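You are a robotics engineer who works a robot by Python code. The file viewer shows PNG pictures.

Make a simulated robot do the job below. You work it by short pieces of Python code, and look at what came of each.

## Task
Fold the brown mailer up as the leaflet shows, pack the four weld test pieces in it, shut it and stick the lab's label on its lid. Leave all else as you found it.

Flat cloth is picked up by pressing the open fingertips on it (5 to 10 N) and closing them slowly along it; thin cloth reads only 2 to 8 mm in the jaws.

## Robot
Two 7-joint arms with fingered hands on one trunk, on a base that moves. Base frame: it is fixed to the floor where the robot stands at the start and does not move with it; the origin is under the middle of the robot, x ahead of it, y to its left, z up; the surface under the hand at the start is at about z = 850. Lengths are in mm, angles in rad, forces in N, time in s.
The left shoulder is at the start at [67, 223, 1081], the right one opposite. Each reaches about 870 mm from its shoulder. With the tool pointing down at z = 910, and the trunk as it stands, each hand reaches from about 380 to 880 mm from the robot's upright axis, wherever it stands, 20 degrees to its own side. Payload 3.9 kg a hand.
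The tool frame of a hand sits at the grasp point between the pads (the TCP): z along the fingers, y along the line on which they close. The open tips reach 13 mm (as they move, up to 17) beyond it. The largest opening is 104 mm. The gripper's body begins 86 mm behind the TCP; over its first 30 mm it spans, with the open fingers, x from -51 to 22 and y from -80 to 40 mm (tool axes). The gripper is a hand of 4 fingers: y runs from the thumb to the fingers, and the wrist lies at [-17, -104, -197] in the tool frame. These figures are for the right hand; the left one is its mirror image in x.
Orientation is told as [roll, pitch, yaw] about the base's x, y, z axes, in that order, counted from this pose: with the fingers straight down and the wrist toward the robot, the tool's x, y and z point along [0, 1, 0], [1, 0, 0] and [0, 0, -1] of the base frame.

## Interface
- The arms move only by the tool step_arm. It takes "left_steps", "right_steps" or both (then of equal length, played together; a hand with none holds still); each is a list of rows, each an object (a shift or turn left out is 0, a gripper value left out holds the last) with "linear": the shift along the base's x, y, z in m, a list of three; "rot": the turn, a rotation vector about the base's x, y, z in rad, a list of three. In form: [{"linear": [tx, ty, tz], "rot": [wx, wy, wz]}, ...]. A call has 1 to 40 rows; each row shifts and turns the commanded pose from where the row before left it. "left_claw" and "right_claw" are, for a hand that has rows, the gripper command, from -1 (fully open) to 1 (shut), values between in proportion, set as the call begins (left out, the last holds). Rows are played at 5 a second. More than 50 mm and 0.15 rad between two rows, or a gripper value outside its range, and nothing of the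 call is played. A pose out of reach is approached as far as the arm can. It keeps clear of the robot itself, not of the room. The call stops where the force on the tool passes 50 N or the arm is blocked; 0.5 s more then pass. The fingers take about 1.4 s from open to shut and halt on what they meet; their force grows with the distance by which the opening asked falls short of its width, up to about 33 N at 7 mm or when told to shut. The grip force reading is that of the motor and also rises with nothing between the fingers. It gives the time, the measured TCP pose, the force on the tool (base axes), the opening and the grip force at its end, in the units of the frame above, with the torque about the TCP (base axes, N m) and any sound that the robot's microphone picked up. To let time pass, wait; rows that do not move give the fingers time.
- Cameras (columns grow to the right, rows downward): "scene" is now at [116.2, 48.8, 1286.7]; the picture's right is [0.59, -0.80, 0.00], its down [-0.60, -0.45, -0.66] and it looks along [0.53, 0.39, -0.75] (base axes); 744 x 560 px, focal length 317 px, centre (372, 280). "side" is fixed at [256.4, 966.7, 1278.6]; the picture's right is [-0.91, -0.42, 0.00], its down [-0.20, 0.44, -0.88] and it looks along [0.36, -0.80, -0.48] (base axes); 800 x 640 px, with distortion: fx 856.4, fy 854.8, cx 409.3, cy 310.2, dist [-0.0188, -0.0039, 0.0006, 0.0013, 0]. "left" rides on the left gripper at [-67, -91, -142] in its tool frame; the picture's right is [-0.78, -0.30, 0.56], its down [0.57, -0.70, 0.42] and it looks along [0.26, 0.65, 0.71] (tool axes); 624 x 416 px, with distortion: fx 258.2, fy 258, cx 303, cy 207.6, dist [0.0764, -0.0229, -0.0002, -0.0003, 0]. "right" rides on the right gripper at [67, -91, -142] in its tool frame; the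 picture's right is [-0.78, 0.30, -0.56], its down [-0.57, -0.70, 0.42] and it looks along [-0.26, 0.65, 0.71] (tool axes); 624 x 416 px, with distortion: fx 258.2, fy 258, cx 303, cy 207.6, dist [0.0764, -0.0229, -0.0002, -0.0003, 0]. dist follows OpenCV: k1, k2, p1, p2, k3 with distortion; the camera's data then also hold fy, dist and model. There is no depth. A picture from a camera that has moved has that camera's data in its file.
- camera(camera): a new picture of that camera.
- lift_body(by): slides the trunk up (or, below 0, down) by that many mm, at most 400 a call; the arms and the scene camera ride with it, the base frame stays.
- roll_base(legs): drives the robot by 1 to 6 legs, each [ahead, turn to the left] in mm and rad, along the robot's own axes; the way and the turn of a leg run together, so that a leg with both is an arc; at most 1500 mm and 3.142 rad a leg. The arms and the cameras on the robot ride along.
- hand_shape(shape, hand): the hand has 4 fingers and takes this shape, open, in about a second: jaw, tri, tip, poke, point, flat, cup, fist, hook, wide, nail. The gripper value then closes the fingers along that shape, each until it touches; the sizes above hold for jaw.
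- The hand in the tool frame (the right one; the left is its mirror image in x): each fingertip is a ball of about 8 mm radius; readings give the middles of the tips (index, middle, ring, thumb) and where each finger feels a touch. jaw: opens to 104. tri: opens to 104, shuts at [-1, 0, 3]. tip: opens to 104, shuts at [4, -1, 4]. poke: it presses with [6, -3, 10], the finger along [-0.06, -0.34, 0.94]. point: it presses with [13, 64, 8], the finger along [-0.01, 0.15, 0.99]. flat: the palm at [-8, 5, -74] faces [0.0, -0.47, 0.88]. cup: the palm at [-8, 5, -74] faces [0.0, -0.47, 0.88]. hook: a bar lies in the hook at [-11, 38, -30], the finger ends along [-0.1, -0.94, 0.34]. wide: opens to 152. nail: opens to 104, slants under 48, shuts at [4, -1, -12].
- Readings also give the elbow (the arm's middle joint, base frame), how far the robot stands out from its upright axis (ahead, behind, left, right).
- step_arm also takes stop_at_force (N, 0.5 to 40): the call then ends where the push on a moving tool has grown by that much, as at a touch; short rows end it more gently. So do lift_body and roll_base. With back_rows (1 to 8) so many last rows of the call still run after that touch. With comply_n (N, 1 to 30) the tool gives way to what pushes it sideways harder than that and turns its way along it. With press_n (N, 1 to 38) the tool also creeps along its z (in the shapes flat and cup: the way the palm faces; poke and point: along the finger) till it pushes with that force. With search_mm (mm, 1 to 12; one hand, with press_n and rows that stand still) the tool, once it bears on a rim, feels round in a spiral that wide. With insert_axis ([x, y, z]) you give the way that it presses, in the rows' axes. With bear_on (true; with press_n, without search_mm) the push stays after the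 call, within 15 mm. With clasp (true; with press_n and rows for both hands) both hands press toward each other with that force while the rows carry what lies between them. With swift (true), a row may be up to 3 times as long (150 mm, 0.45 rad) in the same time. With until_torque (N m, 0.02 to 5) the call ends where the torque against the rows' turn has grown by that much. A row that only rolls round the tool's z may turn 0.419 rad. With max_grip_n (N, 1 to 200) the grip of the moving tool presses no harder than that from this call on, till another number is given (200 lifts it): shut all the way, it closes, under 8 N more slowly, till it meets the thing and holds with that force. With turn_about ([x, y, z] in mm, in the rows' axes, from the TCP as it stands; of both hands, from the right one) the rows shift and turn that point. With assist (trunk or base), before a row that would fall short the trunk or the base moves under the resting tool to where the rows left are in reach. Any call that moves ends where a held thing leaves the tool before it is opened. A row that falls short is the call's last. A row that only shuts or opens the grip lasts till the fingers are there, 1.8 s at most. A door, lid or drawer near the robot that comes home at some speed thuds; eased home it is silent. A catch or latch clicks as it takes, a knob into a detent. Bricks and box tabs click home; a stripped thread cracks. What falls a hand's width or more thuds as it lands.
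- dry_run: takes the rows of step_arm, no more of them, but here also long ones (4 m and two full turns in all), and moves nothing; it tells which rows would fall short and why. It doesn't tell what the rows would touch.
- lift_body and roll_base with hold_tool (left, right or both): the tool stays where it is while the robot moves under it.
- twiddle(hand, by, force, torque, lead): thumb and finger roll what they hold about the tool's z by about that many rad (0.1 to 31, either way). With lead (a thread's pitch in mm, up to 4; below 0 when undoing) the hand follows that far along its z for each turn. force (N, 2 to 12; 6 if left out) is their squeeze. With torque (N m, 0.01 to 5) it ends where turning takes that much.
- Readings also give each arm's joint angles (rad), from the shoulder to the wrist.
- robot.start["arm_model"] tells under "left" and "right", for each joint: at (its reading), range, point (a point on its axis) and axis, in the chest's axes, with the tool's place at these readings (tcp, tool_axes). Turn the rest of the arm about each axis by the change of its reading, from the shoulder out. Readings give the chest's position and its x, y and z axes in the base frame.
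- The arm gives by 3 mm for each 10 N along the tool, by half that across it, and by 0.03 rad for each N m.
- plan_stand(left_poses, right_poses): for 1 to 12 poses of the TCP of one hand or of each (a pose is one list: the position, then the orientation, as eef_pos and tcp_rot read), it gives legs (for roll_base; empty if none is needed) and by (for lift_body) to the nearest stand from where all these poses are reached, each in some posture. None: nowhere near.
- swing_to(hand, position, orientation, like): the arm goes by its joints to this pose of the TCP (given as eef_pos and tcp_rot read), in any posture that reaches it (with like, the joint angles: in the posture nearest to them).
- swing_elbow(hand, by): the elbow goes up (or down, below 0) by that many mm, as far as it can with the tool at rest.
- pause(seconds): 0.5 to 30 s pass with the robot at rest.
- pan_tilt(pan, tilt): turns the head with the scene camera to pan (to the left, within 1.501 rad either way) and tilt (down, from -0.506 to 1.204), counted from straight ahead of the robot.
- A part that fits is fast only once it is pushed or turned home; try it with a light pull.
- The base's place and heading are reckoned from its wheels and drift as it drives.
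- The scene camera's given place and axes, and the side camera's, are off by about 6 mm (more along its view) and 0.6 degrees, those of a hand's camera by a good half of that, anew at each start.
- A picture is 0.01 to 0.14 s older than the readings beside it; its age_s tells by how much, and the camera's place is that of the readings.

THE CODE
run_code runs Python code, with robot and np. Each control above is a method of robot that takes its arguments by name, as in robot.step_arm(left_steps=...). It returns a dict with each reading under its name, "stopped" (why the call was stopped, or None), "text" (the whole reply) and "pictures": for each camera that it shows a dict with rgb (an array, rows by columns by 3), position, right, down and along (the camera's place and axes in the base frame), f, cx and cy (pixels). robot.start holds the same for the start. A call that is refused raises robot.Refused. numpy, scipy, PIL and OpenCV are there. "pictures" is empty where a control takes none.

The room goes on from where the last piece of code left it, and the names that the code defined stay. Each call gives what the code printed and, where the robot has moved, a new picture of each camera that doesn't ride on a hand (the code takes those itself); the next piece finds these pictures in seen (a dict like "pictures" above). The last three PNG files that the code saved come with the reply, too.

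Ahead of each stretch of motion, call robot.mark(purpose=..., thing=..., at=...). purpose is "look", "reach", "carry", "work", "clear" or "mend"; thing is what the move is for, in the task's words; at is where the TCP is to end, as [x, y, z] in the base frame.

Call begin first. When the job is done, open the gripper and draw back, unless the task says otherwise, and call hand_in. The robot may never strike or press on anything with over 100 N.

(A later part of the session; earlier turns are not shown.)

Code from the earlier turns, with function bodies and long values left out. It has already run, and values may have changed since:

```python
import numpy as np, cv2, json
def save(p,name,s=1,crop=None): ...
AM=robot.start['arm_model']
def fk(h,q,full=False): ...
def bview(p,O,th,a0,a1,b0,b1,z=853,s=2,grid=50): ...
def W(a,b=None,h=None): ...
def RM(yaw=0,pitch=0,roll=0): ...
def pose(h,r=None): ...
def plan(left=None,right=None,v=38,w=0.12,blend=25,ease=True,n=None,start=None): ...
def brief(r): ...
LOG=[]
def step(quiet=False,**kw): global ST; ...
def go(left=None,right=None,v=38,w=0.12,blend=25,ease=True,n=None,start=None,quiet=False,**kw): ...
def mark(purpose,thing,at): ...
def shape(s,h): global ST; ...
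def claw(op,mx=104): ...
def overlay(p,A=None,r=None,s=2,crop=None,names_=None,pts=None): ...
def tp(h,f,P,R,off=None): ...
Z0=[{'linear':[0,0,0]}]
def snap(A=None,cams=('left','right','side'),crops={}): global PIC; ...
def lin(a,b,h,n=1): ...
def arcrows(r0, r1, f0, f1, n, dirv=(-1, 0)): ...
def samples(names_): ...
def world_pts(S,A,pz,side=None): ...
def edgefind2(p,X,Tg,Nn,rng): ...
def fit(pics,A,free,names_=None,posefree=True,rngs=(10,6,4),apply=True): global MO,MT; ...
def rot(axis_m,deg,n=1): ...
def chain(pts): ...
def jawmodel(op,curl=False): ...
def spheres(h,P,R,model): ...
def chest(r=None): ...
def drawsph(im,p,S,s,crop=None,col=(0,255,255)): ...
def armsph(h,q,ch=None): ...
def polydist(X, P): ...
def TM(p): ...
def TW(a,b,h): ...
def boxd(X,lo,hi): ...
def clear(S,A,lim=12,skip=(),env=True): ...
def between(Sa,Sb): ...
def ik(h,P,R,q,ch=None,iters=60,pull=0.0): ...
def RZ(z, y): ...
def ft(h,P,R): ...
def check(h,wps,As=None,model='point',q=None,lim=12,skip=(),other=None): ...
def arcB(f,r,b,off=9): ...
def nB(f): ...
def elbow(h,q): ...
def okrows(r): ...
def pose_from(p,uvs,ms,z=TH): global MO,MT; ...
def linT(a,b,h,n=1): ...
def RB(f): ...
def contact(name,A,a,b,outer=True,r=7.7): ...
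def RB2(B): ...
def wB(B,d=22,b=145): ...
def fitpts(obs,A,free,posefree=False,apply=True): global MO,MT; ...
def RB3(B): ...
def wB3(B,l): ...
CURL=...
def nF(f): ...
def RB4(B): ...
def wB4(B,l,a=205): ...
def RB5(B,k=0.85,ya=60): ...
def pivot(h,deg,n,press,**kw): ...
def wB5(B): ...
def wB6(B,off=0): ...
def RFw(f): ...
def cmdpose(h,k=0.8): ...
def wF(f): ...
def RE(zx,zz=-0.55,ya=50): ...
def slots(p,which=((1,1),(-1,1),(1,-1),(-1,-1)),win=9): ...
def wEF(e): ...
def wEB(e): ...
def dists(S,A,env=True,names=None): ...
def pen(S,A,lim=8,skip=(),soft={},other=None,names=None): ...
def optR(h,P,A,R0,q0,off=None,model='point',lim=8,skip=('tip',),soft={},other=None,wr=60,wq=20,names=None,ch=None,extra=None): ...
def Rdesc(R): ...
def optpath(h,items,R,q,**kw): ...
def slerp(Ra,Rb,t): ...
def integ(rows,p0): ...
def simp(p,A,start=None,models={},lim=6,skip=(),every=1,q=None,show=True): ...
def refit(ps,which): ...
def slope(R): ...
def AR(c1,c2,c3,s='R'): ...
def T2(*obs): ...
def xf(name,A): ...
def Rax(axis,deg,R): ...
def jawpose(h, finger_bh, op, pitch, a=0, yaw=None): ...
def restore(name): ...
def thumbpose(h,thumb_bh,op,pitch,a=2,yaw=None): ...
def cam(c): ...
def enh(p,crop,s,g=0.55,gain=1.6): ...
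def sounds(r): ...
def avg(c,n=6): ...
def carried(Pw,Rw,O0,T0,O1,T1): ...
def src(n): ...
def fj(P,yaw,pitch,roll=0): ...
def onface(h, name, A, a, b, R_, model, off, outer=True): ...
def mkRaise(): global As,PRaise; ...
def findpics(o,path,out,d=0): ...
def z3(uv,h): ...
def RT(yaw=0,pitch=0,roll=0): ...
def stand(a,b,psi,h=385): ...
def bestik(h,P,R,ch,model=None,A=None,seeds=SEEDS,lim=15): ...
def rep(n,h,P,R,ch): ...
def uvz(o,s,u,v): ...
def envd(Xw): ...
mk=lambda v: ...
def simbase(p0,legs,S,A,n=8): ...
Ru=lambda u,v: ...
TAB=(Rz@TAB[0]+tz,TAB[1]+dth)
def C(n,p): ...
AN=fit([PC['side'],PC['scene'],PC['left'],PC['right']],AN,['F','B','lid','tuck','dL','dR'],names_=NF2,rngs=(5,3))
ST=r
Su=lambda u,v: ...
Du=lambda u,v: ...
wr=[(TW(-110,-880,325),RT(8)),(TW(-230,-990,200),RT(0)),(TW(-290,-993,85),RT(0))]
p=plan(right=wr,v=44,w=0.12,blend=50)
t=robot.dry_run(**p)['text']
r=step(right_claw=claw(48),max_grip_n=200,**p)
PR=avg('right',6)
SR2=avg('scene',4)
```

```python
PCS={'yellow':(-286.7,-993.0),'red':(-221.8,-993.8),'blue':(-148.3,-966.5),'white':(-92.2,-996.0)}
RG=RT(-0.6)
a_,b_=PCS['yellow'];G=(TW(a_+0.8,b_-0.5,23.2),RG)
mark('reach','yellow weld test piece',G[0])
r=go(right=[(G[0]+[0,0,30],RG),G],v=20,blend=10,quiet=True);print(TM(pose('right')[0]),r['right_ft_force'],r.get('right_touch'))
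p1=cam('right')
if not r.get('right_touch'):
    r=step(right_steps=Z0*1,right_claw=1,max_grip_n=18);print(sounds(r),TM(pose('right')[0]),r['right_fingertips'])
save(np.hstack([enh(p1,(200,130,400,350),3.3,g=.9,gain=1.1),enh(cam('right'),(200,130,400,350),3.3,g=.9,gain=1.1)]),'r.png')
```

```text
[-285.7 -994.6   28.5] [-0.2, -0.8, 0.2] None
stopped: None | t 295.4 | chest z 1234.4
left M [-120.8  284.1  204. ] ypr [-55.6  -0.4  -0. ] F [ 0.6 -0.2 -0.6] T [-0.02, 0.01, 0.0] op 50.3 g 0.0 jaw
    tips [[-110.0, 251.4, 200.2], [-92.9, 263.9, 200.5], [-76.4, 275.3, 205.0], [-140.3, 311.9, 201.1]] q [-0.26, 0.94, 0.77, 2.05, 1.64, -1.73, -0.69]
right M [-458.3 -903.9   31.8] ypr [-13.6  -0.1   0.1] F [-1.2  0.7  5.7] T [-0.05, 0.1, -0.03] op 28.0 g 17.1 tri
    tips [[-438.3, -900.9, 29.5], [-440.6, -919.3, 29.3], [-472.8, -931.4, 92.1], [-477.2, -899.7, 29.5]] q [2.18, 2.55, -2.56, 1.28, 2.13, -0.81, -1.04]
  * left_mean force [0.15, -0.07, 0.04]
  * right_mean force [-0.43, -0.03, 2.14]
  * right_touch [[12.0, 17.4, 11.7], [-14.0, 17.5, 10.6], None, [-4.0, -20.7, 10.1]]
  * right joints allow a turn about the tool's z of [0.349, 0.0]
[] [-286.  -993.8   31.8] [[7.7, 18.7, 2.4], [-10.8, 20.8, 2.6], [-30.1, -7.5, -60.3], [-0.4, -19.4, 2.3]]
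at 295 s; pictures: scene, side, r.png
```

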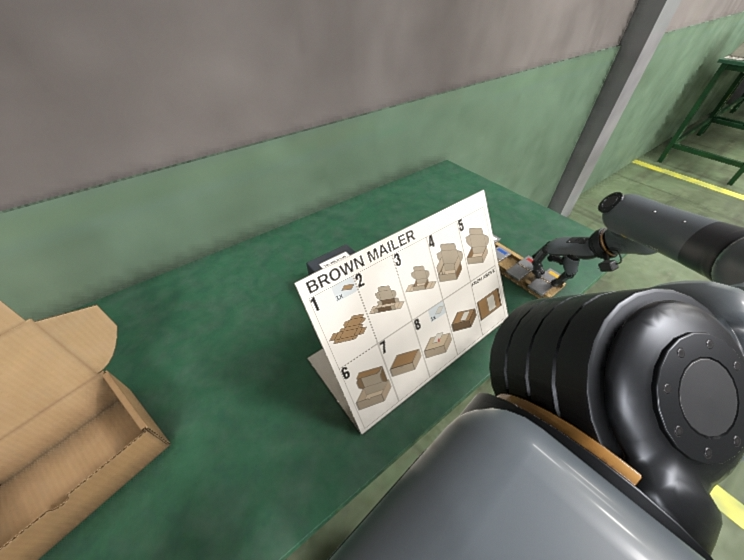

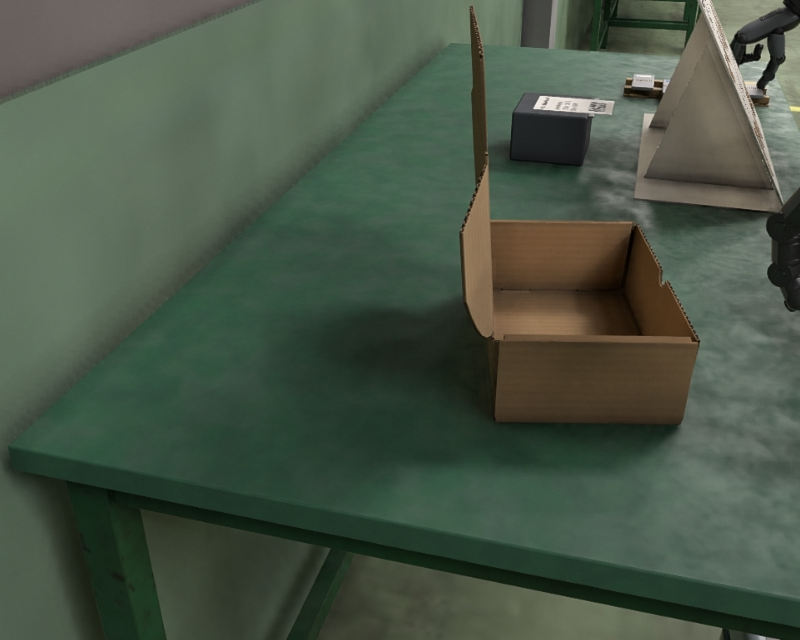

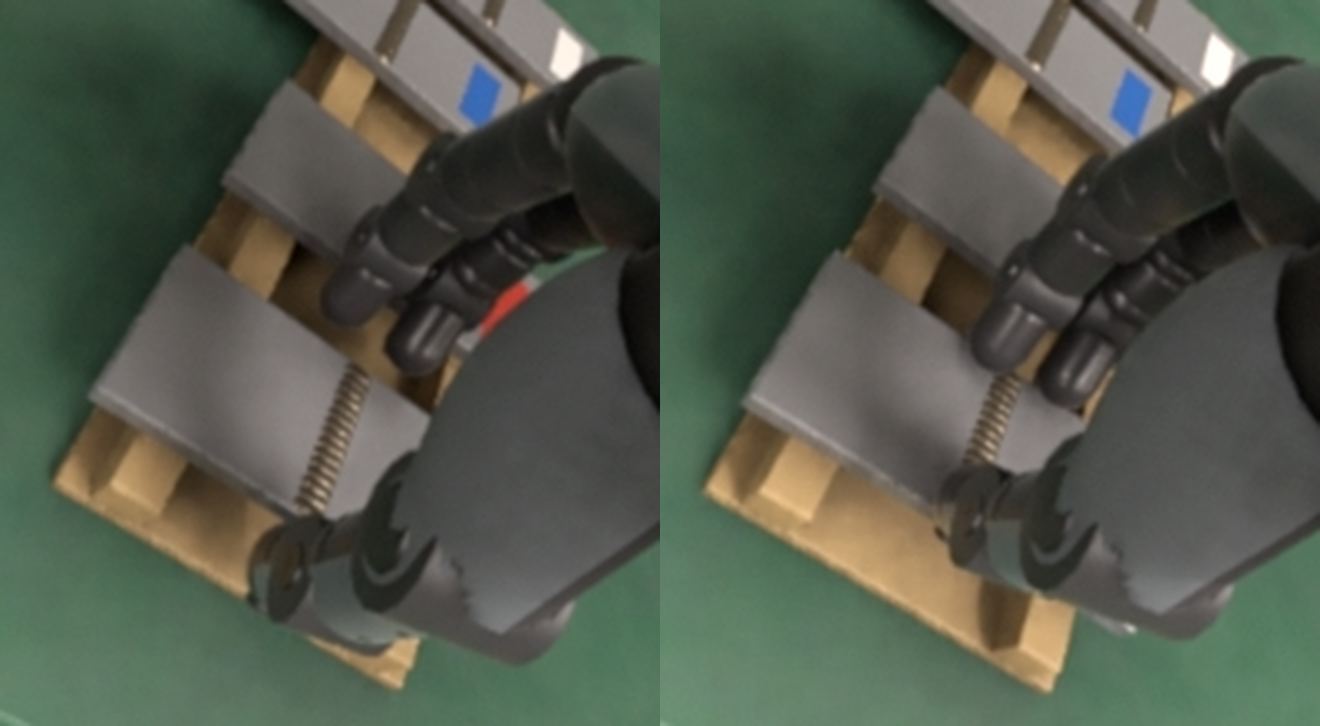

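```python
print(LOG[-2]['text'][:1500] if False else sounds(LOG[-2]))
print(TM(ST['right_elbow']))
def selfmotion(h,P,R,q,sg,n=60,ds=0.1,ch=None):
    c,Rc_=ch or chest();rg=np.array(AM[h]['range']);out=[];prev=None;q=np.array(q,float)
    for i in range(n):
        p_,Rm,pts,ax=fk(h,q,True);J=np.vstack([np.cross(ax,p_-pts).T/300,ax.T]);v=np.linalg.svd(J)[2][-1]
        if prev is None: v=v*np.sign(v[0])*sg
        elif v@prev<0: v=-v
        prev=v;q2=q+v*ds
        if (q2<rg[:,0]-.05).any() or (q2>rg[:,1]+.05).any(): break
        q,e=ik(h,P,R,np.clip(q2,rg[:,0],rg[:,1]),ch=ch);out.append((q.copy(),TM(fk(h,q,True)[2][3]@Rc_.T+c),e))
    return out
for sg in(1,-1):
    print('dir',sg)
    for q_,el,e in selfmotion('right',*G,ST['right_joint angles'],sg,90)[::5]: print(q_.round(2).tolist(),el.round(),round(e,1),clear(armsph('right',q_),None,60))
```

```text
['right hand out of reach, approached as far as the arm can: row 5 (row 5: joint 2, 3 at its end (1 is at the shoulder); short by 5.0 mm and 0.0 rad)']
[-568.5 -740.9  373.2]
dir 1
[2.15, 2.57, -2.53, 1.33, 2.11, -0.78, -1.02] [-575. -741.  375.] 11.5 []
[2.02, 2.57, -2.46, 1.42, 2.14, -0.75, -0.99] [-586. -738.  391.] 30.9 []
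[1.96, 2.57, -2.42, 1.47, 2.16, -0.73, -0.98] [-592. -736.  400.] 41.4 []
[1.92, 2.57, -2.4, 1.49, 2.17, -0.71, -0.97] [-594. -735.  406.] 47.4 []
[1.9, 2.57, -2.39, 1.51, 2.17, -0.71, -0.97] [-596. -734.  409.] 50.8 []
[1.88, 2.57, -2.38, 1.52, 2.18, -0.7, -0.97] [-597. -734.  411.] 52.7 []
[1.88, 2.57, -2.38, 1.52, 2.18, -0.7, -0.97] [-597. -734.  412.] 53.9 []
[1.87, 2.57, -2.38, 1.52, 2.18, -0.7, -0.97] [-598. -734.  413.] 54.6 []
[1.59, 2.3, -2.39, 1.46, 2.66, -0.55, -1.2] [-541. -751.  463.] 48.0 []
[1.77, 2.42, -2.43, 1.47, 2.43, -0.6, -1.09] [-567. -746.  439.] 43.5 []
[1.96, 2.57, -2.43, 1.47, 2.16, -0.73, -0.98] [-592. -736.  400.] 41.1 []
[1.92, 2.57, -2.4, 1.49, 2.17, -0.71, -0.97] [-594. -735.  406.] 47.2 []
[1.9, 2.57, -2.39, 1.51, 2.17, -0.71, -0.97] [-596. -734.  409.] 50.6 []
[1.88, 2.57, -2.38, 1.52, 2.18, -0.7, -0.97] [-597. -734.  411.] 52.7 []
[1.88, 2.57, -2.38, 1.52, 2.18, -0.7, -0.97] [-597. -734.  412.] 53.9 []
[1.87, 2.57, -2.38, 1.52, 2.18, -0.7, -0.97] [-598. -734.  413.] 54.6 []
[1.7, 2.39, -2.4, 1.49, 2.46, -0.58, -1.09] [-564. -746.  447.] 49.5 []
[1.58, 2.24, -2.43, 1.38, 2.83, -0.57, -1.32] [-525. -755.  465.] 37.6 []
dir -1
[2.1, 2.51, -2.57, 1.32, 2.22, -0.75, -1.06] [-568. -745.  388.] 10.3 []
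[1.85, 2.34, -2.57, 1.34, 2.6, -0.63, -1.23] [-545. -754.  435.] 21.4 []
[2.15, 2.54, -2.57, 1.31, 2.16, -0.77, -1.04] [-569. -744.  378.] 6.9 []
[1.88, 2.36, -2.57, 1.34, 2.55, -0.64, -1.2] [-549. -753.  430.] 20.7 []
[1.93, 2.4, -2.57, 1.34, 2.46, -0.66, -1.16] [-556. -751.  421.] 19.1 []
[1.98, 2.44, -2.57, 1.34, 2.38, -0.68, -1.12] [-561. -749.  412.] 17.1 []
[1.96, 2.42, -2.57, 1.34, 2.42, -0.67, -1.14] [-558. -750.  416.] 18.2 []
[1.98, 2.43, -2.57, 1.34, 2.38, -0.68, -1.12] [-561. -749.  412.] 17.1 []
[1.95, 2.42, -2.57, 1.34, 2.43, -0.67, -1.14] [-558. -750.  417.] 18.3 []
[1.97, 2.43, -2.57, 1.34, 2.4, -0.68, -1.13] [-560. -750.  413.] 17.5 []
[2.03, 2.47, -2.57, 1.34, 2.31, -0.71, -1.09] [-565. -748.  402.] 14.7 []
[2.09, 2.5, -2.57, 1.32, 2.24, -0.74, -1.07] [-568. -746.  391.] 11.3 []
[2.15, 2.54, -2.57, 1.31, 2.16, -0.77, -1.05] [-569. -744.  379.] 7.1 []
[1.88, 2.36, -2.57, 1.34, 2.55, -0.64, -1.2] [-549. -753.  430.] 20.7 []
[1.93, 2.4, -2.57, 1.34, 2.47, -0.66, -1.16] [-555. -751.  422.] 19.3 []
[1.98, 2.43, -2.57, 1.34, 2.38, -0.68, -1.12] [-561. -749.  412.] 17.1 []
[1.95, 2.42, -2.57, 1.34, 2.43, -0.67, -1.14] [-558. -750.  417.] 18.3 []
[1.97, 2.43, -2.57, 1.34, 2.4, -0.68, -1.13] [-560. -750.  414.] 17.6 []
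at 295 s; pictures: none, as the robot has not moved
```

```python
c,Rch=chest();rg=np.array(AM['right']['range'])
GP={'yellow':(-286,-993.5),'red':(-221,-994),'blue':(-147.5,-932),'white':(-91.5,-996)}
qs0=np.array([1.64,2.32,-2.34,1.33,2.68,-0.74,-1.24])
for dz in(0,-25,-45):
    ch=(c+[0,0,dz],Rch);print(dz)
    for n,(a_,b_) in GP.items():
        best=None
        for s in (qs0,np.array(ST['right_joint angles']),np.array([1.6,2.1,-2.2,1.0,2.4,-.7,-1.2]),np.array([2.2,2.2,-2.4,1.0,1.9,-.9,-.9])):
            q,e=ik('right',TW(a_,b_,23),RG,s,ch=ch,iters=100);mg=np.minimum(q-rg[:,0],rg[:,1]-q).min()
            if best is None or (mg-e/20)>best[0]: best=(mg-e/20,q,e,mg)
        print('  ',n,'err %.0f mg %.2f'%best[2:],best[1].round(2).tolist(),clear({**armsph('right',best[1],ch),**spheres('right',TW(a_,b_,23),RG,jawmodel(48))},None,45,skip=('index','middle','ring','thumb')))
    for b_ in(38,-38):
        for s in([1.28,-0.04,-1.25,0.84,1.68,-0.92,-0.82],[0.9,0,-.6,1.05,1.1,-1.2,-.8]):
            q,e=ik('right',W(5,b_,14),RM(90),s,ch=ch);print('   box',b_,'err %.0f'%e,q.round(2).tolist(),clear(armsph('right',q,ch),AN,70))
```

```text
0
   yellow err 8 mg 0.01 [2.15, 2.55, -2.56, 1.31, 2.14, -0.78, -1.03] []
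   red err 37 mg 0.01 [2.27, 2.55, -2.56, 1.37, 1.94, -0.78, -0.84] []
   blue err 27 mg 0.15 [1.6, 1.96, -2.41, 1.47, 2.71, -0.34, -0.96] [('cam', 'leaflet', 34), ('fore', 'leaflet', 44)]
   white err 0 mg 0.85 [0.03, 1.37, -0.17, 0.89, 1.95, -0.83, -0.78] []
   box 38 err 0 [1.34, -0.2, -1.19, 0.56, 1.72, -0.95, -0.94] [('fore', 'lid', 61), ('fore', 'tuck', 61)]
   box 38 err 0 [1.2, -0.31, -0.7, 0.52, 1.17, -1.09, -0.97] [('fore', 'lid', 60), ('fore', 'tuck', 60)]
   box -38 err 1 [1.23, 0.15, -1.25, 1.03, 1.69, -0.93, -0.81] [('fore', 'leaflet', 6), ('upper', 'leaflet', 18), ('fore', 'lid', 66), ('fore', 'tuck', 66), ('fore', 'dR', 66)]
   box -38 err 0 [0.95, -0.07, -0.71, 0.98, 1.09, -1.25, -0.89] [('fore', 'leaflet', 29), ('upper', 'leaflet', 31), ('fore', 'lid', 63), ('fore', 'tuck', 63), ('fore', 'dR', 63)]
-25
   yellow err 0 mg 0.04 [2.09, 2.52, -2.5, 1.33, 2.18, -0.8, -1.02] []
   red err 14 mg 0.01 [2.35, 2.55, -2.56, 1.31, 1.9, -0.85, -0.83] []
   blue err 0 mg 0.03 [1.66, 1.96, -2.46, 1.38, 2.83, -0.44, -1.08] [('cam', 'leaflet', 34)]
   white err 0 mg 0.65 [0.07, 1.53, -0.4, 0.93, 2.21, -0.77, -0.81] []
   box 38 err 0 [1.35, -0.11, -1.2, 0.72, 1.71, -0.96, -0.83] [('fore', 'lid', 65), ('fore', 'tuck', 65), ('upper', 'leaflet', 67), ('fore', 'leaflet', 67)]
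   box 38 err 0 [1.17, -0.27, -0.7, 0.68, 1.13, -1.16, -0.88] [('fore', 'lid', 63), ('fore', 'tuck', 63)]
   box -38 err 0 [1.26, 0.19, -1.24, 1.09, 1.69, -0.95, -0.76] [('fore', 'leaflet', -7), ('upper', 'leaflet', 6), ('fore', 'lid', 67), ('fore', 'dR', 67), ('fore', 'tuck', 68)]
   box -38 err 0 [0.96, -0.05, -0.69, 1.05, 1.08, -1.29, -0.84] [('upper', 'leaflet', 16), ('fore', 'leaflet', 16), ('fore', 'lid', 65), ('fore', 'tuck', 65), ('fore', 'dR', 65)]
-45
   yellow err 0 mg 0.14 [1.7, 2.29, -2.42, 1.31, 2.71, -0.71, -1.26] []
   red err 0 mg 0.01 [2.35, 2.51, -2.55, 1.29, 1.93, -0.87, -0.83] []
   blue err 0 mg 0.25 [1.58, 2.04, -2.3, 1.46, 2.61, -0.46, -0.91] [('cam', 'leaflet', 34)]
   white err 0 mg 0.26 [0.42, 1.68, -0.99, 0.92, 2.6, -0.72, -0.94] []
   box 38 err 0 [1.37, -0.07, -1.2, 0.8, 1.7, -0.97, -0.78] [('upper', 'leaflet', 51), ('fore', 'leaflet', 51), ('fore', 'lid', 67), ('fore', 'tuck', 67)]
   box 38 err 1 [1.16, -0.24, -0.7, 0.76, 1.11, -1.2, -0.83] [('fore', 'lid', 66), ('fore', 'tuck', 66), ('upper', 'leaflet', 68), ('fore', 'leaflet', 68)]
   box -38 err 0 [1.29, 0.22, -1.23, 1.13, 1.7, -0.97, -0.73] [('fore', 'leaflet', -16), ('upper', 'leaflet', -3), ('fore', 'lid', 69), ('fore', 'tuck', 69), ('fore', 'dR', 69)]
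   box -38 err 0 [0.97, -0.04, -0.68, 1.09, 1.09, -1.33, -0.81] [('upper', 'leaflet', 5), ('fore', 'leaflet', 5), ('fore', 'lid', 66), ('fore', 'tuck', 66), ('fore', 'dR', 66)]
at 295 s; pictures: none, as the robot has not moved
```

```python
def runpath(h,wps,q,ch=None,A=None,model=None,v=44,w=0.12,blend=50,verbose=False,skip=()):
    p=plan(**{h:wps[1:]},v=v,w=w,blend=blend,start={h:wps[0]})[h+'_steps'];tr=integ(p,wps[0]);rg=np.array(AM[h]['range'])
    q=np.array(q,float);worst=(99,);em=0;mg=9;dq=0
    for i,(P,R_) in enumerate(tr):
        q1,e=ik(h,P,R_,q,ch=ch);dq=max(dq,abs(q1-q).max());q=q1;em=max(em,e);mg=min(mg,np.minimum(q-rg[:,0],rg[:,1]-q).min())
        S=armsph(h,q,ch)
        if model is not None: S={**S,**spheres(h,P,R_,model)}
        cl=[x for x in clear(S,A,99,skip) if not(x[1] in('table','base') and x[0] not in('upper','fore','cam','wrist'))]
        if cl and cl[0][2]<worst[0]: worst=(cl[0][2],cl[0][:2],i)
        if verbose and i%2==0: print(i,TM(P).round(),q.round(2).tolist(),round(e),cl[:2])
    return q,em,mg,worst,len(tr),dq
TRI=jawmodel(40);TRI['ring']=CURL['ring']
def transfer(n,b_,yaw,a_=0,hh=14):
    ga,gb=GP[n];Rb=RM(yaw);yT=yaw+13
    return [(TW(ga,gb,23),RG),(TW(ga,gb,80),RG),(TW(max(ga+90,-150),-950 if n!='blue' else -950,265),RT(5)),(TW(-60,-760,318),RT(12+yT*.15)),(TW(-55,-440,318),RT(20+yT*.35)),(W(a_-12,b_-60,190),RM(yaw*.9)),(W(a_,b_,100),Rb),(W(a_,b_,hh),Rb)]
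for dz in(0,35):
    ch=(c+[0,0,dz],Rch)
    for yaw,b_ in((0,-53),(0,50),(90,-38),(90,25)):
        best=None
        for s in([0.95,-0.07,-0.71,0.98,1.09,-1.25,-0.89],[.9,-.1,-1.2,1.1,.2,-1.3,1.3],[.6,-.3,-.2,1.,.5,-1.3,0],[1.1,0,-1.6,1.1,.7,-1.2,1.3],[.7,-.2,-.7,1.1,-.2,-1.4,1.3]):
            T=transfer('red',b_,yaw)[::-1];q0,e=ik('right',*T[0],s,ch=ch)
            if e>2: continue
            o=runpath('right',T,q0,ch);print(dz,yaw,b_,q0.round(2).tolist(),'->',o[0].round(2).tolist(),'err %.0f mg %.2f'%o[1:3],o[3],o[4])
```

```text
0 0 -53 [0.54, -0.24, -0.81, 1.25, -0.25, -1.31, 0.89] -> [-0.07, 0.7, 1.04, 1.28, 0.93, -1.46, -0.9] err 43 mg 0.03 (41, ('upper', 'leaflet'), 10) 32
0 0 -53 [0.84, 0.05, -1.17, 1.35, 0.18, -1.34, 1.25] -> [-0.07, 0.7, 1.04, 1.28, 0.93, -1.46, -0.9] err 1 mg 0.02 (6, ('fore', 'leaflet'), 4) 32
0 0 -53 [0.44, -0.38, -0.66, 1.21, -0.43, -1.26, 0.76] -> [0.98, 0.9, 2.16, 0.97, -0.69, -1.51, -1.74] err 137 mg 0.02 (33, ('fore', 'leaflet'), 14) 32
0 0 -53 [1.15, 0.2, -1.5, 1.42, 0.5, -1.23, 1.55] -> [1.62, 2.09, -2.46, 1.35, 2.83, -0.51, -1.21] err 46 mg 0.03 (2, ('fore', 'leaflet'), 0) 32
0 0 -53 [0.6, -0.17, -0.89, 1.27, -0.15, -1.33, 0.96] -> [-0.07, 0.7, 1.04, 1.28, 0.93, -1.46, -0.9] err 1 mg 0.02 (20, ('upper', 'leaflet'), 8) 32
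0 0 50 [0.96, -0.32, -1.15, 0.89, 0.14, -1.25, 1.28] -> [-0.07, 0.7, 1.04, 1.28, 0.93, -1.46, -0.9] err 1 mg 0.02 (13, ('upper', 'leaflet'), 8) 34
0 0 50 [1.01, -0.28, -1.22, 0.91, 0.22, -1.25, 1.32] -> [-0.07, 0.7, 1.04, 1.28, 0.93, -1.46, -0.9] err 1 mg 0.02 (9, ('upper', 'leaflet'), 7) 34
0 0 50 [0.88, -0.38, -1.02, 0.85, -0.01, -1.24, 1.19] -> [-0.07, 0.7, 1.04, 1.28, 0.93, -1.46, -0.9] err 1 mg 0.03 (12, ('upper', 'leaflet'), 9) 34
0 0 50 [1.24, -0.18, -1.51, 0.99, 0.57, -1.19, 1.53] -> [-0.37, 0.88, 0.77, 1.31, 1.32, -1.19, -0.76] err 1 mg 0.12 (28, ('upper', 'leaflet'), 6) 34
0 0 50 [0.91, -0.36, -1.06, 0.86, 0.04, -1.25, 1.22] -> [-0.07, 0.7, 1.04, 1.28, 0.93, -1.46, -0.9] err 1 mg 0.02 (17, ('upper', 'leaflet'), 10) 34
0 90 -38 [0.93, -0.06, -0.71, 1.02, 1.08, -1.25, -0.87] -> [-0.09, 0.7, 1.03, 1.29, 0.94, -1.45, -0.89] err 1 mg 0.02 (-10, ('fore', 'leaflet'), 6) 32
0 90 -38 [1.19, 0.16, -1.21, 1.07, 1.61, -0.96, -0.79] -> [1.65, 2.1, -2.48, 1.35, 2.79, -0.5, -1.19] err 47 mg 0.07 (0, ('fore', 'leaflet'), 0) 32
0 90 -38 [0.85, -0.25, -0.41, 0.97, 0.76, -1.38, -0.99] -> [-0.09, 0.7, 1.03, 1.29, 0.94, -1.45, -0.89] err 1 mg 0.03 (5, ('fore', 'leaflet'), 7) 32
0 90 -38 [1.34, 0.19, -1.43, 1.06, 1.89, -0.82, -0.82] -> [1.66, 2.11, -2.48, 1.36, 2.79, -0.5, -1.19] err 47 mg 0.07 (23, ('fore', 'leaflet'), 0) 32
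0 90 -38 [0.99, 0.02, -0.86, 1.04, 1.23, -1.17, -0.83] -> [-0.16, 0.74, 0.96, 1.29, 1.03, -1.39, -0.85] err 1 mg 0.15 (-13, ('fore', 'leaflet'), 4) 32
0 90 25 [1.08, -0.24, -0.73, 0.73, 1.11, -1.15, -0.89] -> [-0.09, 0.7, 1.02, 1.29, 0.95, -1.44, -0.89] err 1 mg 0.02 (-3, ('fore', 'leaflet'), 7) 33
0 90 25 [1.27, -0.09, -1.17, 0.77, 1.62, -0.95, -0.84] -> [1.62, 2.1, -2.46, 1.35, 2.81, -0.5, -1.2] err 47 mg 0.05 (36, ('upper', 'leaflet'), 2) 33
0 90 25 [1.04, -0.37, -0.41, 0.67, 0.8, -1.23, -0.99] -> [-0.09, 0.7, 1.02, 1.29, 0.95, -1.44, -0.89] err 1 mg 0.02 (9, ('fore', 'leaflet'), 9) 33
0 90 25 [1.36, -0.06, -1.35, 0.77, 1.84, -0.88, -0.85] -> [1.71, 2.14, -2.5, 1.37, 2.71, -0.5, -1.14] err 47 mg 0.06 (59, ('upper', 'leaflet'), 1) 33
0 90 25 [1.13, -0.18, -0.86, 0.75, 1.25, -1.09, -0.86] -> [-0.14, 0.73, 0.98, 1.29, 1.01, -1.41, -0.86] err 1 mg 0.11 (-4, ('fore', 'leaflet'), 5) 33
35 0 -53 [0.51, -0.26, -0.8, 1.16, -0.29, -1.22, 0.91] -> [1.04, 1.06, 2.54, 0.82, -1.05, -1.3, -1.84] err 89 mg 0.02 (65, ('fore', 'leaflet'), 8) 32
35 0 -53 [0.82, 0.04, -1.21, 1.27, 0.15, -1.25, 1.28] -> [-0.13, 0.71, 0.95, 1.21, 1.01, -1.33, -0.92] err 1 mg 0.14 (21, ('fore', 'leaflet'), 4) 32
35 0 -53 [0.42, -0.38, -0.66, 1.12, -0.45, -1.17, 0.79] -> [0.85, 0.85, 2.14, 0.9, -0.55, -1.48, -1.71] err 99 mg 0.02 (40, ('fore', 'leaflet'), 15) 32
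35 0 -53 [1.12, 0.16, -1.55, 1.34, 0.46, -1.17, 1.57] -> [1.47, 2.03, -2.38, 1.41, 2.83, -0.39, -1.16] err 81 mg 0.03 (18, ('fore', 'leaflet'), 0) 32
35 0 -53 [0.58, -0.16, -0.92, 1.19, -0.16, -1.24, 1.01] -> [-0.06, 0.68, 1.03, 1.2, 0.91, -1.39, -0.96] err 1 mg 0.03 (48, ('fore', 'leaflet'), 8) 32
35 0 50 [0.96, -0.34, -1.22, 0.77, 0.16, -1.15, 1.33] -> [-0.05, 0.67, 1.03, 1.2, 0.91, -1.4, -0.97] err 1 mg 0.03 (31, ('upper', 'leaflet'), 7) 34
35 0 50 [0.99, -0.32, -1.26, 0.79, 0.21, -1.15, 1.35] -> [-0.09, 0.69, 0.99, 1.21, 0.96, -1.37, -0.94] err 1 mg 0.10 (28, ('upper', 'leaflet'), 7) 34
35 0 50 [0.91, -0.38, -1.13, 0.74, 0.06, -1.15, 1.27] -> [-0.05, 0.68, 1.03, 1.2, 0.91, -1.39, -0.97] err 1 mg 0.03 (39, ('fore', 'leaflet'), 7) 34
35 0 50 [1.2, -0.24, -1.56, 0.87, 0.55, -1.1, 1.54] -> [1.44, 2.02, -2.36, 1.4, 2.84, -0.39, -1.16] err 81 mg 0.02 (49, ('fore', 'leaflet'), 5) 34
35 0 50 [0.91, -0.38, -1.13, 0.74, 0.06, -1.15, 1.28] -> [-0.05, 0.68, 1.03, 1.2, 0.91, -1.39, -0.96] err 1 mg 0.03 (38, ('fore', 'leaflet'), 7) 34
35 90 -38 [0.93, -0.1, -0.73, 0.9, 1.09, -1.18, -0.95] -> [-0.06, 0.68, 1.02, 1.21, 0.93, -1.39, -0.96] err 1 mg 0.03 (2, ('fore', 'leaflet'), 5) 32
35 90 -38 [1.18, 0.1, -1.26, 0.95, 1.67, -0.91, -0.87] -> [1.44, 2.02, -2.36, 1.41, 2.84, -0.39, -1.16] err 81 mg 0.02 (23, ('fore', 'leaflet'), 0) 32
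35 90 -38 [0.86, -0.26, -0.41, 0.85, 0.77, -1.3, -1.06] -> [-0.07, 0.68, 1.01, 1.21, 0.93, -1.38, -0.96] err 1 mg 0.03 (24, ('fore', 'leaflet'), 8) 32
35 90 -38 [1.31, 0.12, -1.47, 0.93, 1.94, -0.8, -0.92] -> [1.6, 2.09, -2.47, 1.44, 2.71, -0.38, -1.1] err 81 mg 0.10 (46, ('fore', 'leaflet'), 0) 32
35 90 -38 [1.0, -0.01, -0.91, 0.93, 1.28, -1.1, -0.9] -> [-0.21, 0.76, 0.86, 1.22, 1.13, -1.26, -0.88] err 1 mg 0.29 (3, ('fore', 'leaflet'), 3) 32
35 90 25 [1.16, -0.32, -0.71, 0.47, 1.19, -1.05, -1.04] -> [-0.06, 0.68, 1.02, 1.21, 0.92, -1.39, -0.96] err 1 mg 0.02 (12, ('fore', 'leaflet'), 7) 33
35 90 25 [1.28, -0.22, -1.18, 0.51, 1.7, -0.93, -1.0] -> [1.44, 2.02, -2.36, 1.41, 2.83, -0.39, -1.15] err 82 mg 0.03 (62, ('upper', 'leaflet'), 2) 33
35 90 25 [1.17, -0.38, -0.51, 0.41, 1.01, -1.07, -1.09] -> [-0.06, 0.68, 1.02, 1.21, 0.93, -1.39, -0.96] err 1 mg 0.02 (27, ('fore', 'leaflet'), 9) 33
35 90 25 [1.33, -0.21, -1.33, 0.5, 1.89, -0.89, -1.02] -> [1.53, 2.06, -2.42, 1.43, 2.76, -0.38, -1.11] err 82 mg 0.10 (86, ('upper', 'leaflet'), 1) 33
35 90 25 [1.18, -0.27, -0.88, 0.51, 1.35, -1.01, -1.01] -> [-0.19, 0.75, 0.88, 1.22, 1.1, -1.28, -0.88] err 1 mg 0.20 (10, ('fore', 'leaflet'), 5) 33
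at 295 s; pictures: none, as the robot has not moved
```

```python
def transfer(n,b_,yaw,a_=0,hh=14,h0=23):
    ga,gb=GP[n];Rb=RM(yaw);yT=yaw+13
    return [(TW(ga,gb,h0),RG),(TW(ga,gb,max(80,h0+10)),RG),(TW(max(ga+90,-150),-965,270),RT(5)),(TW(-60,-760,318),RT(12+yT*.15)),(TW(-55,-440,318),RT(20+yT*.35)),(W(a_-12,b_-60,190),RM(yaw*.9)),(W(a_,b_,100),Rb),(W(a_,b_,hh),Rb)]
for dzp in(-65,-90):
    ch=(c+[0,0,dzp],Rch)
    for n in GP:
        q,e=ik('right',TW(*GP[n],23),RG,qs0,ch=ch,iters=100);print(dzp,n,round(e),q.round(2).tolist(),'mg %.2f'%np.minimum(q-rg[:,0],rg[:,1]-q).min())
dzp=-90;qred,e=ik('right',TW(*GP['red'],23),RG,qs0,ch=(c+[0,0,dzp],Rch),iters=100)
for dz in(-90,20,50,80):
    ch=(c+[0,0,dz],Rch)
    for yaw,b_ in((0,-53),(0,50),(90,-45),(90,20),(90,45)):
        T=transfer('red',b_,yaw,h0=23+dz-dzp);o=runpath('right',T,qred,ch);o2=runpath('right',T[::-1],o[0],ch)
        print(dz,yaw,b_,'->',o[0].round(2).tolist(),'err %.0f mg %.2f'%o[1:3],o[3],o[4],'back',o2[0].round(2).tolist(),o2[3][0])
```

```text
-65 yellow 0 [1.61, 2.32, -2.3, 1.35, 2.67, -0.73, -1.21] mg 0.19
-65 red 1 [1.7, 2.15, -2.4, 1.25, 2.72, -0.69, -1.15] mg 0.14
-65 blue 0 [1.43, 2.08, -2.1, 1.51, 2.53, -0.48, -0.83] mg 0.33
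-65 white 0 [0.6, 1.73, -1.21, 0.94, 2.68, -0.73, -0.96] mg 0.18
-90 yellow 0 [1.51, 2.35, -2.18, 1.39, 2.63, -0.76, -1.15] mg 0.21
-90 red 0 [1.57, 2.19, -2.22, 1.31, 2.65, -0.72, -1.07] mg 0.22
-90 blue 0 [1.34, 2.13, -1.96, 1.55, 2.46, -0.52, -0.75] mg 0.40
-90 white 0 [1.09, 1.77, -1.77, 0.94, 2.81, -0.75, -1.01] mg 0.05
-90 0 -53 -> [1.52, 0.33, -1.62, 1.62, 0.82, -1.22, 1.69] err 1 mg 0.21 (-13, ('fore', 'leaflet'), 31) 32 back [1.48, 2.17, -2.17, 1.3, 2.72, -0.71, -1.11] -8
-90 0 50 -> [1.63, -0.02, -1.64, 1.25, 0.96, -1.19, 1.68] err 1 mg 0.21 (58, ('upper', 'leaflet'), 33) 34 back [1.47, 2.16, -2.16, 1.3, 2.73, -0.71, -1.11] 58
-90 90 -45 -> [1.44, 0.33, -1.35, 1.26, 1.87, -0.91, -0.68] err 1 mg 0.28 (-29, ('fore', 'leaflet'), 31) 32 back [1.51, 2.17, -2.19, 1.3, 2.69, -0.71, -1.1] -24
-90 90 20 -> [1.48, 0.12, -1.33, 1.04, 1.86, -0.92, -0.67] err 1 mg 0.28 (9, ('upper', 'leaflet'), 33) 34 back [1.52, 2.17, -2.19, 1.3, 2.69, -0.71, -1.1] 9
-90 90 45 -> [1.5, 0.02, -1.32, 0.92, 1.86, -0.94, -0.69] err 1 mg 0.28 (31, ('upper', 'leaflet'), 30) 34 back [1.52, 2.18, -2.19, 1.3, 2.69, -0.71, -1.09] 31
20 0 -53 -> [1.31, 0.2, -1.71, 1.41, 0.62, -1.11, 1.72] err 1 mg 0.07 (22, ('fore', 'leaflet'), 29) 30 back [1.47, 2.16, -2.16, 1.3, 2.72, -0.71, -1.11] 26
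20 0 50 -> [1.4, -0.19, -1.75, 0.97, 0.79, -1.06, 1.68] err 0 mg 0.06 (97, ('upper', 'leaflet'), 28) 32 back [1.47, 2.16, -2.16, 1.3, 2.73, -0.71, -1.12] 97
20 90 -45 -> [1.3, 0.17, -1.43, 1.02, 1.88, -0.82, -0.87] err 0 mg 0.26 (24, ('fore', 'leaflet'), 29) 30 back [1.54, 2.18, -2.2, 1.3, 2.68, -0.71, -1.09] 30
20 90 20 -> [1.34, -0.1, -1.36, 0.69, 1.87, -0.86, -0.92] err 0 mg 0.26 (70, ('upper', 'leaflet'), 28) 31 back [1.56, 2.18, -2.21, 1.31, 2.66, -0.72, -1.08] 70
20 90 45 -> [1.32, -0.33, -1.02, 0.36, 1.59, -0.97, -1.04] err 3 mg 0.07 (85, ('upper', 'leaflet'), 28) 32 back [1.31, 2.13, -2.06, 1.29, 2.83, -0.71, -1.17] 39
50 0 -53 -> [1.26, 0.16, -1.74, 1.32, 0.58, -1.06, 1.72] err 0 mg 0.05 (35, ('fore', 'leaflet'), 28) 29 back [1.48, 2.16, -2.17, 1.3, 2.72, -0.71, -1.11] 39
50 0 50 -> [1.33, -0.25, -1.79, 0.85, 0.76, -1.0, 1.67] err 0 mg 0.05 (99,) 31 back [1.47, 2.16, -2.16, 1.3, 2.73, -0.71, -1.12] 99
50 90 -45 -> [1.26, 0.1, -1.43, 0.9, 1.89, -0.81, -0.95] err 0 mg 0.24 (43, ('fore', 'leaflet'), 29) 30 back [1.55, 2.18, -2.21, 1.31, 2.67, -0.72, -1.08] 46
50 90 20 -> [1.26, -0.3, -1.03, 0.36, 1.6, -0.95, -1.11] err 2 mg 0.10 (90, ('upper', 'leaflet'), 28) 31 back [1.32, 2.13, -2.07, 1.29, 2.83, -0.71, -1.17] 48
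50 90 45 -> [1.29, -0.28, -1.25, 0.44, 1.78, -0.87, -1.03] err 16 mg 0.12 (99,) 31 back [1.35, 2.14, -2.09, 1.29, 2.81, -0.71, -1.16] 91
80 0 -53 -> [1.2, 0.11, -1.76, 1.22, 0.54, -1.01, 1.73] err 0 mg 0.04 (50, ('fore', 'leaflet'), 28) 29 back [1.48, 2.17, -2.17, 1.3, 2.72, -0.71, -1.11] 51
80 0 50 -> [1.25, -0.34, -1.83, 0.68, 0.75, -0.93, 1.63] err 0 mg 0.04 (99,) 31 back [1.47, 2.16, -2.16, 1.3, 2.73, -0.71, -1.11] 99
80 90 -45 -> [1.22, 0.01, -1.41, 0.73, 1.91, -0.82, -1.06] err 0 mg 0.22 (65, ('fore', 'leaflet'), 27) 29 back [1.57, 2.19, -2.22, 1.31, 2.65, -0.72, -1.07] 65
80 90 20 -> [1.25, -0.21, -1.36, 0.49, 1.88, -0.82, -1.07] err 18 mg 0.05 (99,) 30 back [1.34, 2.14, -2.08, 1.29, 2.81, -0.71, -1.16] 63
80 90 45 -> [1.17, -0.28, -1.12, 0.49, 1.55, -0.85, -1.01] err 30 mg 0.07 (99,) 31 back [1.32, 2.13, -2.07, 1.29, 2.83, -0.71, -1.17] 75
at 295 s; pictures: none, as the robot has not moved
```

```python
mark('mend','yellow weld test piece, pinched too high',G[0])
r=step(right_steps=Z0*1,right_claw=claw(48),quiet=True);print(TM(pose('right')[0]),r['right_ft_force'],r['right_opening'],r.get('right_touch'))
r=robot.lift_body(by=-75,hold_tool='right');ST=r;brief(r);print(sounds(r),TM(pose('right')[0]))
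PR=avg('right',2)
save(bview(PR,TAB[0],TAB[1],-345,-180,-1065,-895,z=849.7+23,s=5,grid=20),'b.png')
```

```text
[-285.1 -994.1   31.9] [-0.5, -0.1, 0.5] 48.7 None
stopped: None | t 299.2 | chest z 1160.2
left M [-121.   282.7  130.5] ypr [-55.6  -0.3   0.1] F [0.3 0.2 1.2] T [-0.01, -0.02, 0.05] op 50.3 g 0.1 jaw
    tips [[-110.3, 250.1, 126.6], [-93.1, 262.6, 126.9], [-76.7, 274.0, 131.5], [-140.6, 310.6, 127.7]] q [-0.26, 0.94, 0.77, 2.05, 1.64, -1.73, -0.69]
right M [-457.2 -904.6   32.2] ypr [-13.6   0.    0.1] F [ 0.7  0.1 -0.9] T [0.0, -0.02, 0.01] op 48.7 g 0.1 tri
    tips [[-423.6, -902.3, 28.6], [-428.9, -922.5, 27.7], [-470.4, -932.3, 86.0], [-489.7, -896.6, 28.4]] q [1.95, 2.55, -2.28, 1.43, 2.12, -0.88, -0.92]
[] [-284.7 -994.2   32.2]
at 299 s; pictures: scene, side, b.png
```

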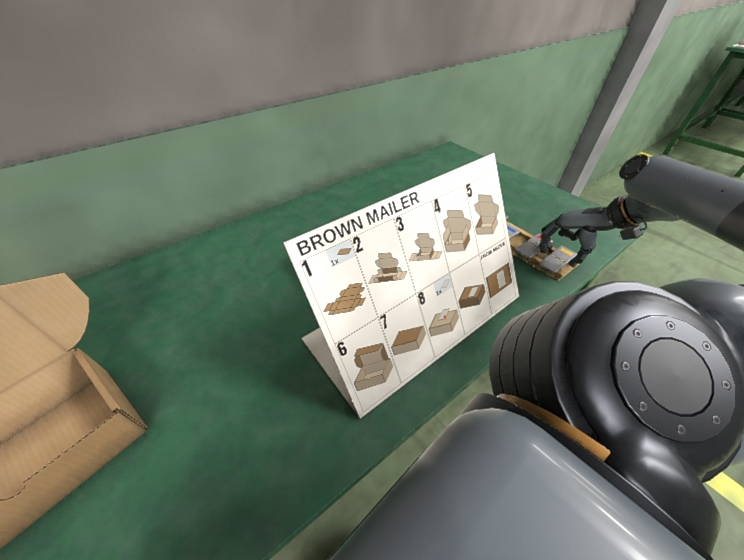

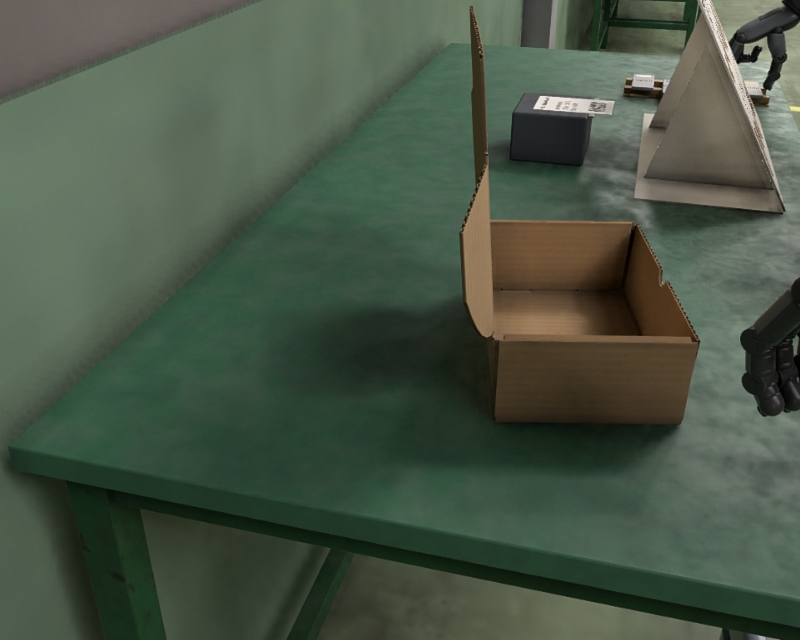

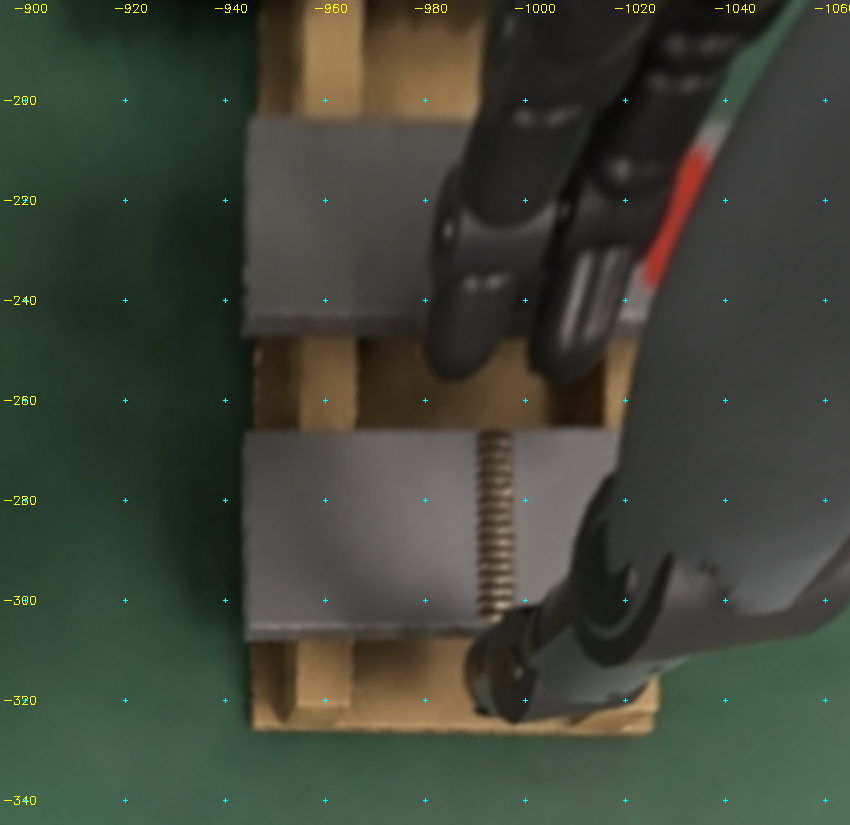

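```python
G=(TW(-285.5,-994,22.5),RG)
p=plan(right=[G],n=2,ease=False);t=robot.dry_run(**p)['text'];print(t[:60])
if t.startswith('every'):
    r=step(quiet=True,**p);print(TM(pose('right')[0]),r['right_ft_force'],r.get('right_touch'),sounds(r),r['right_joint angles'])
    if abs(TM(pose('right')[0])[2]-22.5)<1.8:
        r=step(right_steps=Z0*1,right_claw=1,max_grip_n=18);print(sounds(r),TM(pose('right')[0]),r['right_fingertips'])
save(enh(cam('right'),(200,130,400,350),4,g=.9,gain=1.1),'r.png')
```

```text
every row is in reach
right fingertips at the last pose, as 
[-288.2 -994.6   24.3] [-2.1, 0.1, 5.0] [None, [-10.8, 43.2, 3.3], None, None] [] [1.929, 2.531, -2.307, 1.421, 2.18, -0.846, -0.956]
at 300 s; pictures: scene, side, r.png
```

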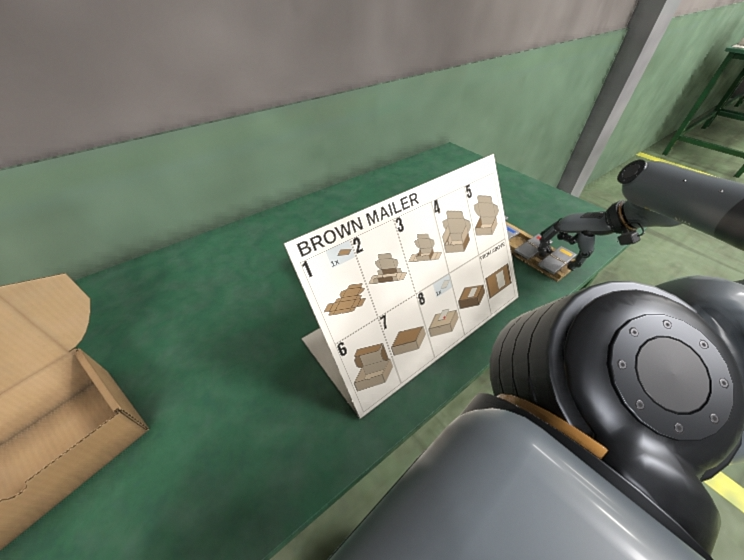

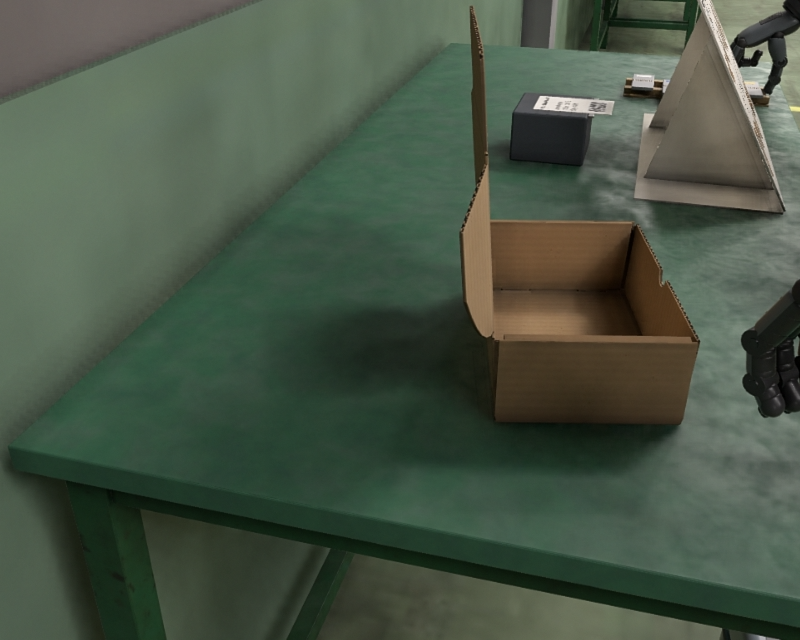

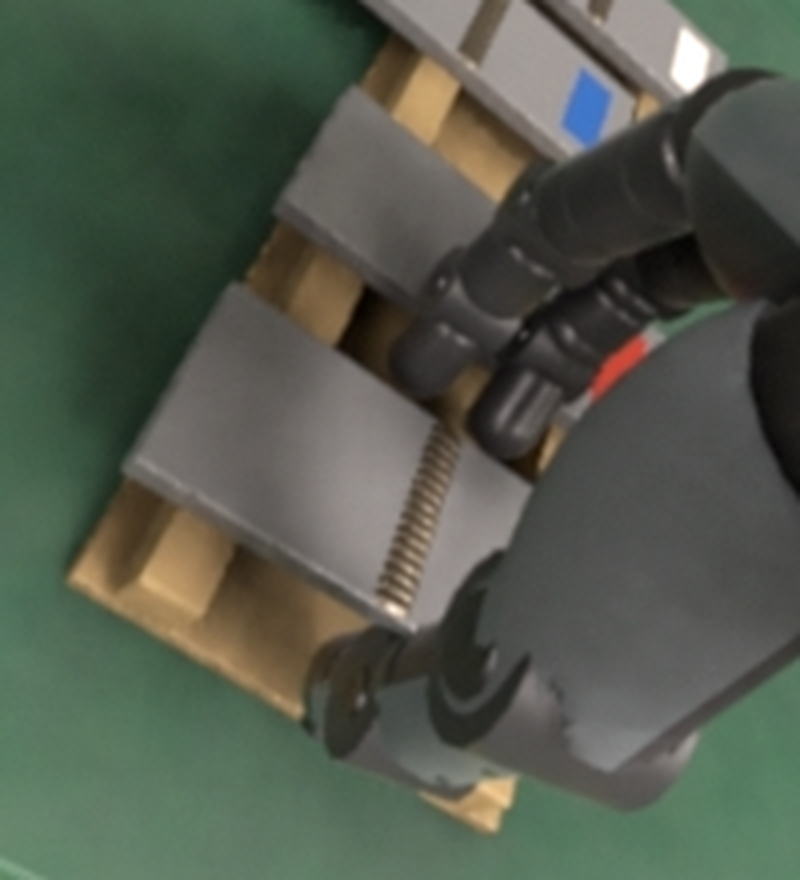

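```python
r=step(right_steps=Z0*1,right_claw=1,max_grip_n=18);print(sounds(r),TM(pose('right')[0]),r['right_fingertips'])
if r['right_opening']>34:
    mark('carry','yellow weld test piece, into the mailer',W(0,42,13))
    r=step(right_steps=lin(0,0,8)+lin(0,0,16)+lin(0,0,26)+lin(0,0,20),quiet=True);print(sounds(r),TM(pose('right')[0]),r['right_ft_force'],r['right_opening'],r['right_grip_force'],r['right_touch'],r['right_joint angles'])
PR=avg('right',2);save(enh(PR,(170,100,400,370),4,g=.9,gain=1.1),'r.png')
```

```text
stopped: None | t 301.2 | chest z 1162.0
left M [-122.3  283.9  128.4] ypr [-55.6  -0.4  -0. ] F [-0.3 -0.7 -0.6] T [0.0, 0.01, 0.02] op 50.3 g 0.1 jaw
    tips [[-111.5, 251.2, 124.6], [-94.4, 263.7, 124.9], [-78.0, 275.1, 129.4], [-141.8, 311.7, 125.5]] q [-0.26, 0.94, 0.77, 2.05, 1.64, -1.73, -0.69]
right M [-458.3 -903.6   23.9] ypr [-13.5  -0.3  -0.2] F [-1.3  0.9  3.3] T [0.04, -0.09, 0.04] op 35.5 g 18.4 tri
    tips [[-432.5, -901.4, 21.1], [-437.3, -919.6, 19.5], [-472.4, -930.4, 79.9], [-484.1, -897.3, 21.1]] q [1.93, 2.53, -2.31, 1.42, 2.18, -0.85, -0.96]
  * left_mean force [0.41, 0.15, -0.07]
  * right_mean force [-0.57, 0.09, 3.46]
  * right_touch [[9.8, 19.0, 4.4], [-10.5, 19.3, 3.2], None, [-0.4, -21.3, 2.9]]
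  * right joints allow a turn about the tool's z of [0.524, -0.873]
[] [-286.  -993.5   23.9] [[8.2, 24.5, 3.0], [-10.6, 24.1, 4.6], [-29.6, -7.1, -55.9], [0.1, -26.6, 2.7]]
[] [-285.6 -996.2   92.7] [-0.3, -0.2, -1.5] 33.0 18.3 [[8.4, 18.9, 4.2], [-11.2, 19.6, 3.6], None, [-0.1, -21.2, 3.6]] [1.635, 2.491, -2.046, 1.473, 2.318, -0.895, -0.929]
at 302 s; pictures: scene, side, r.png
```

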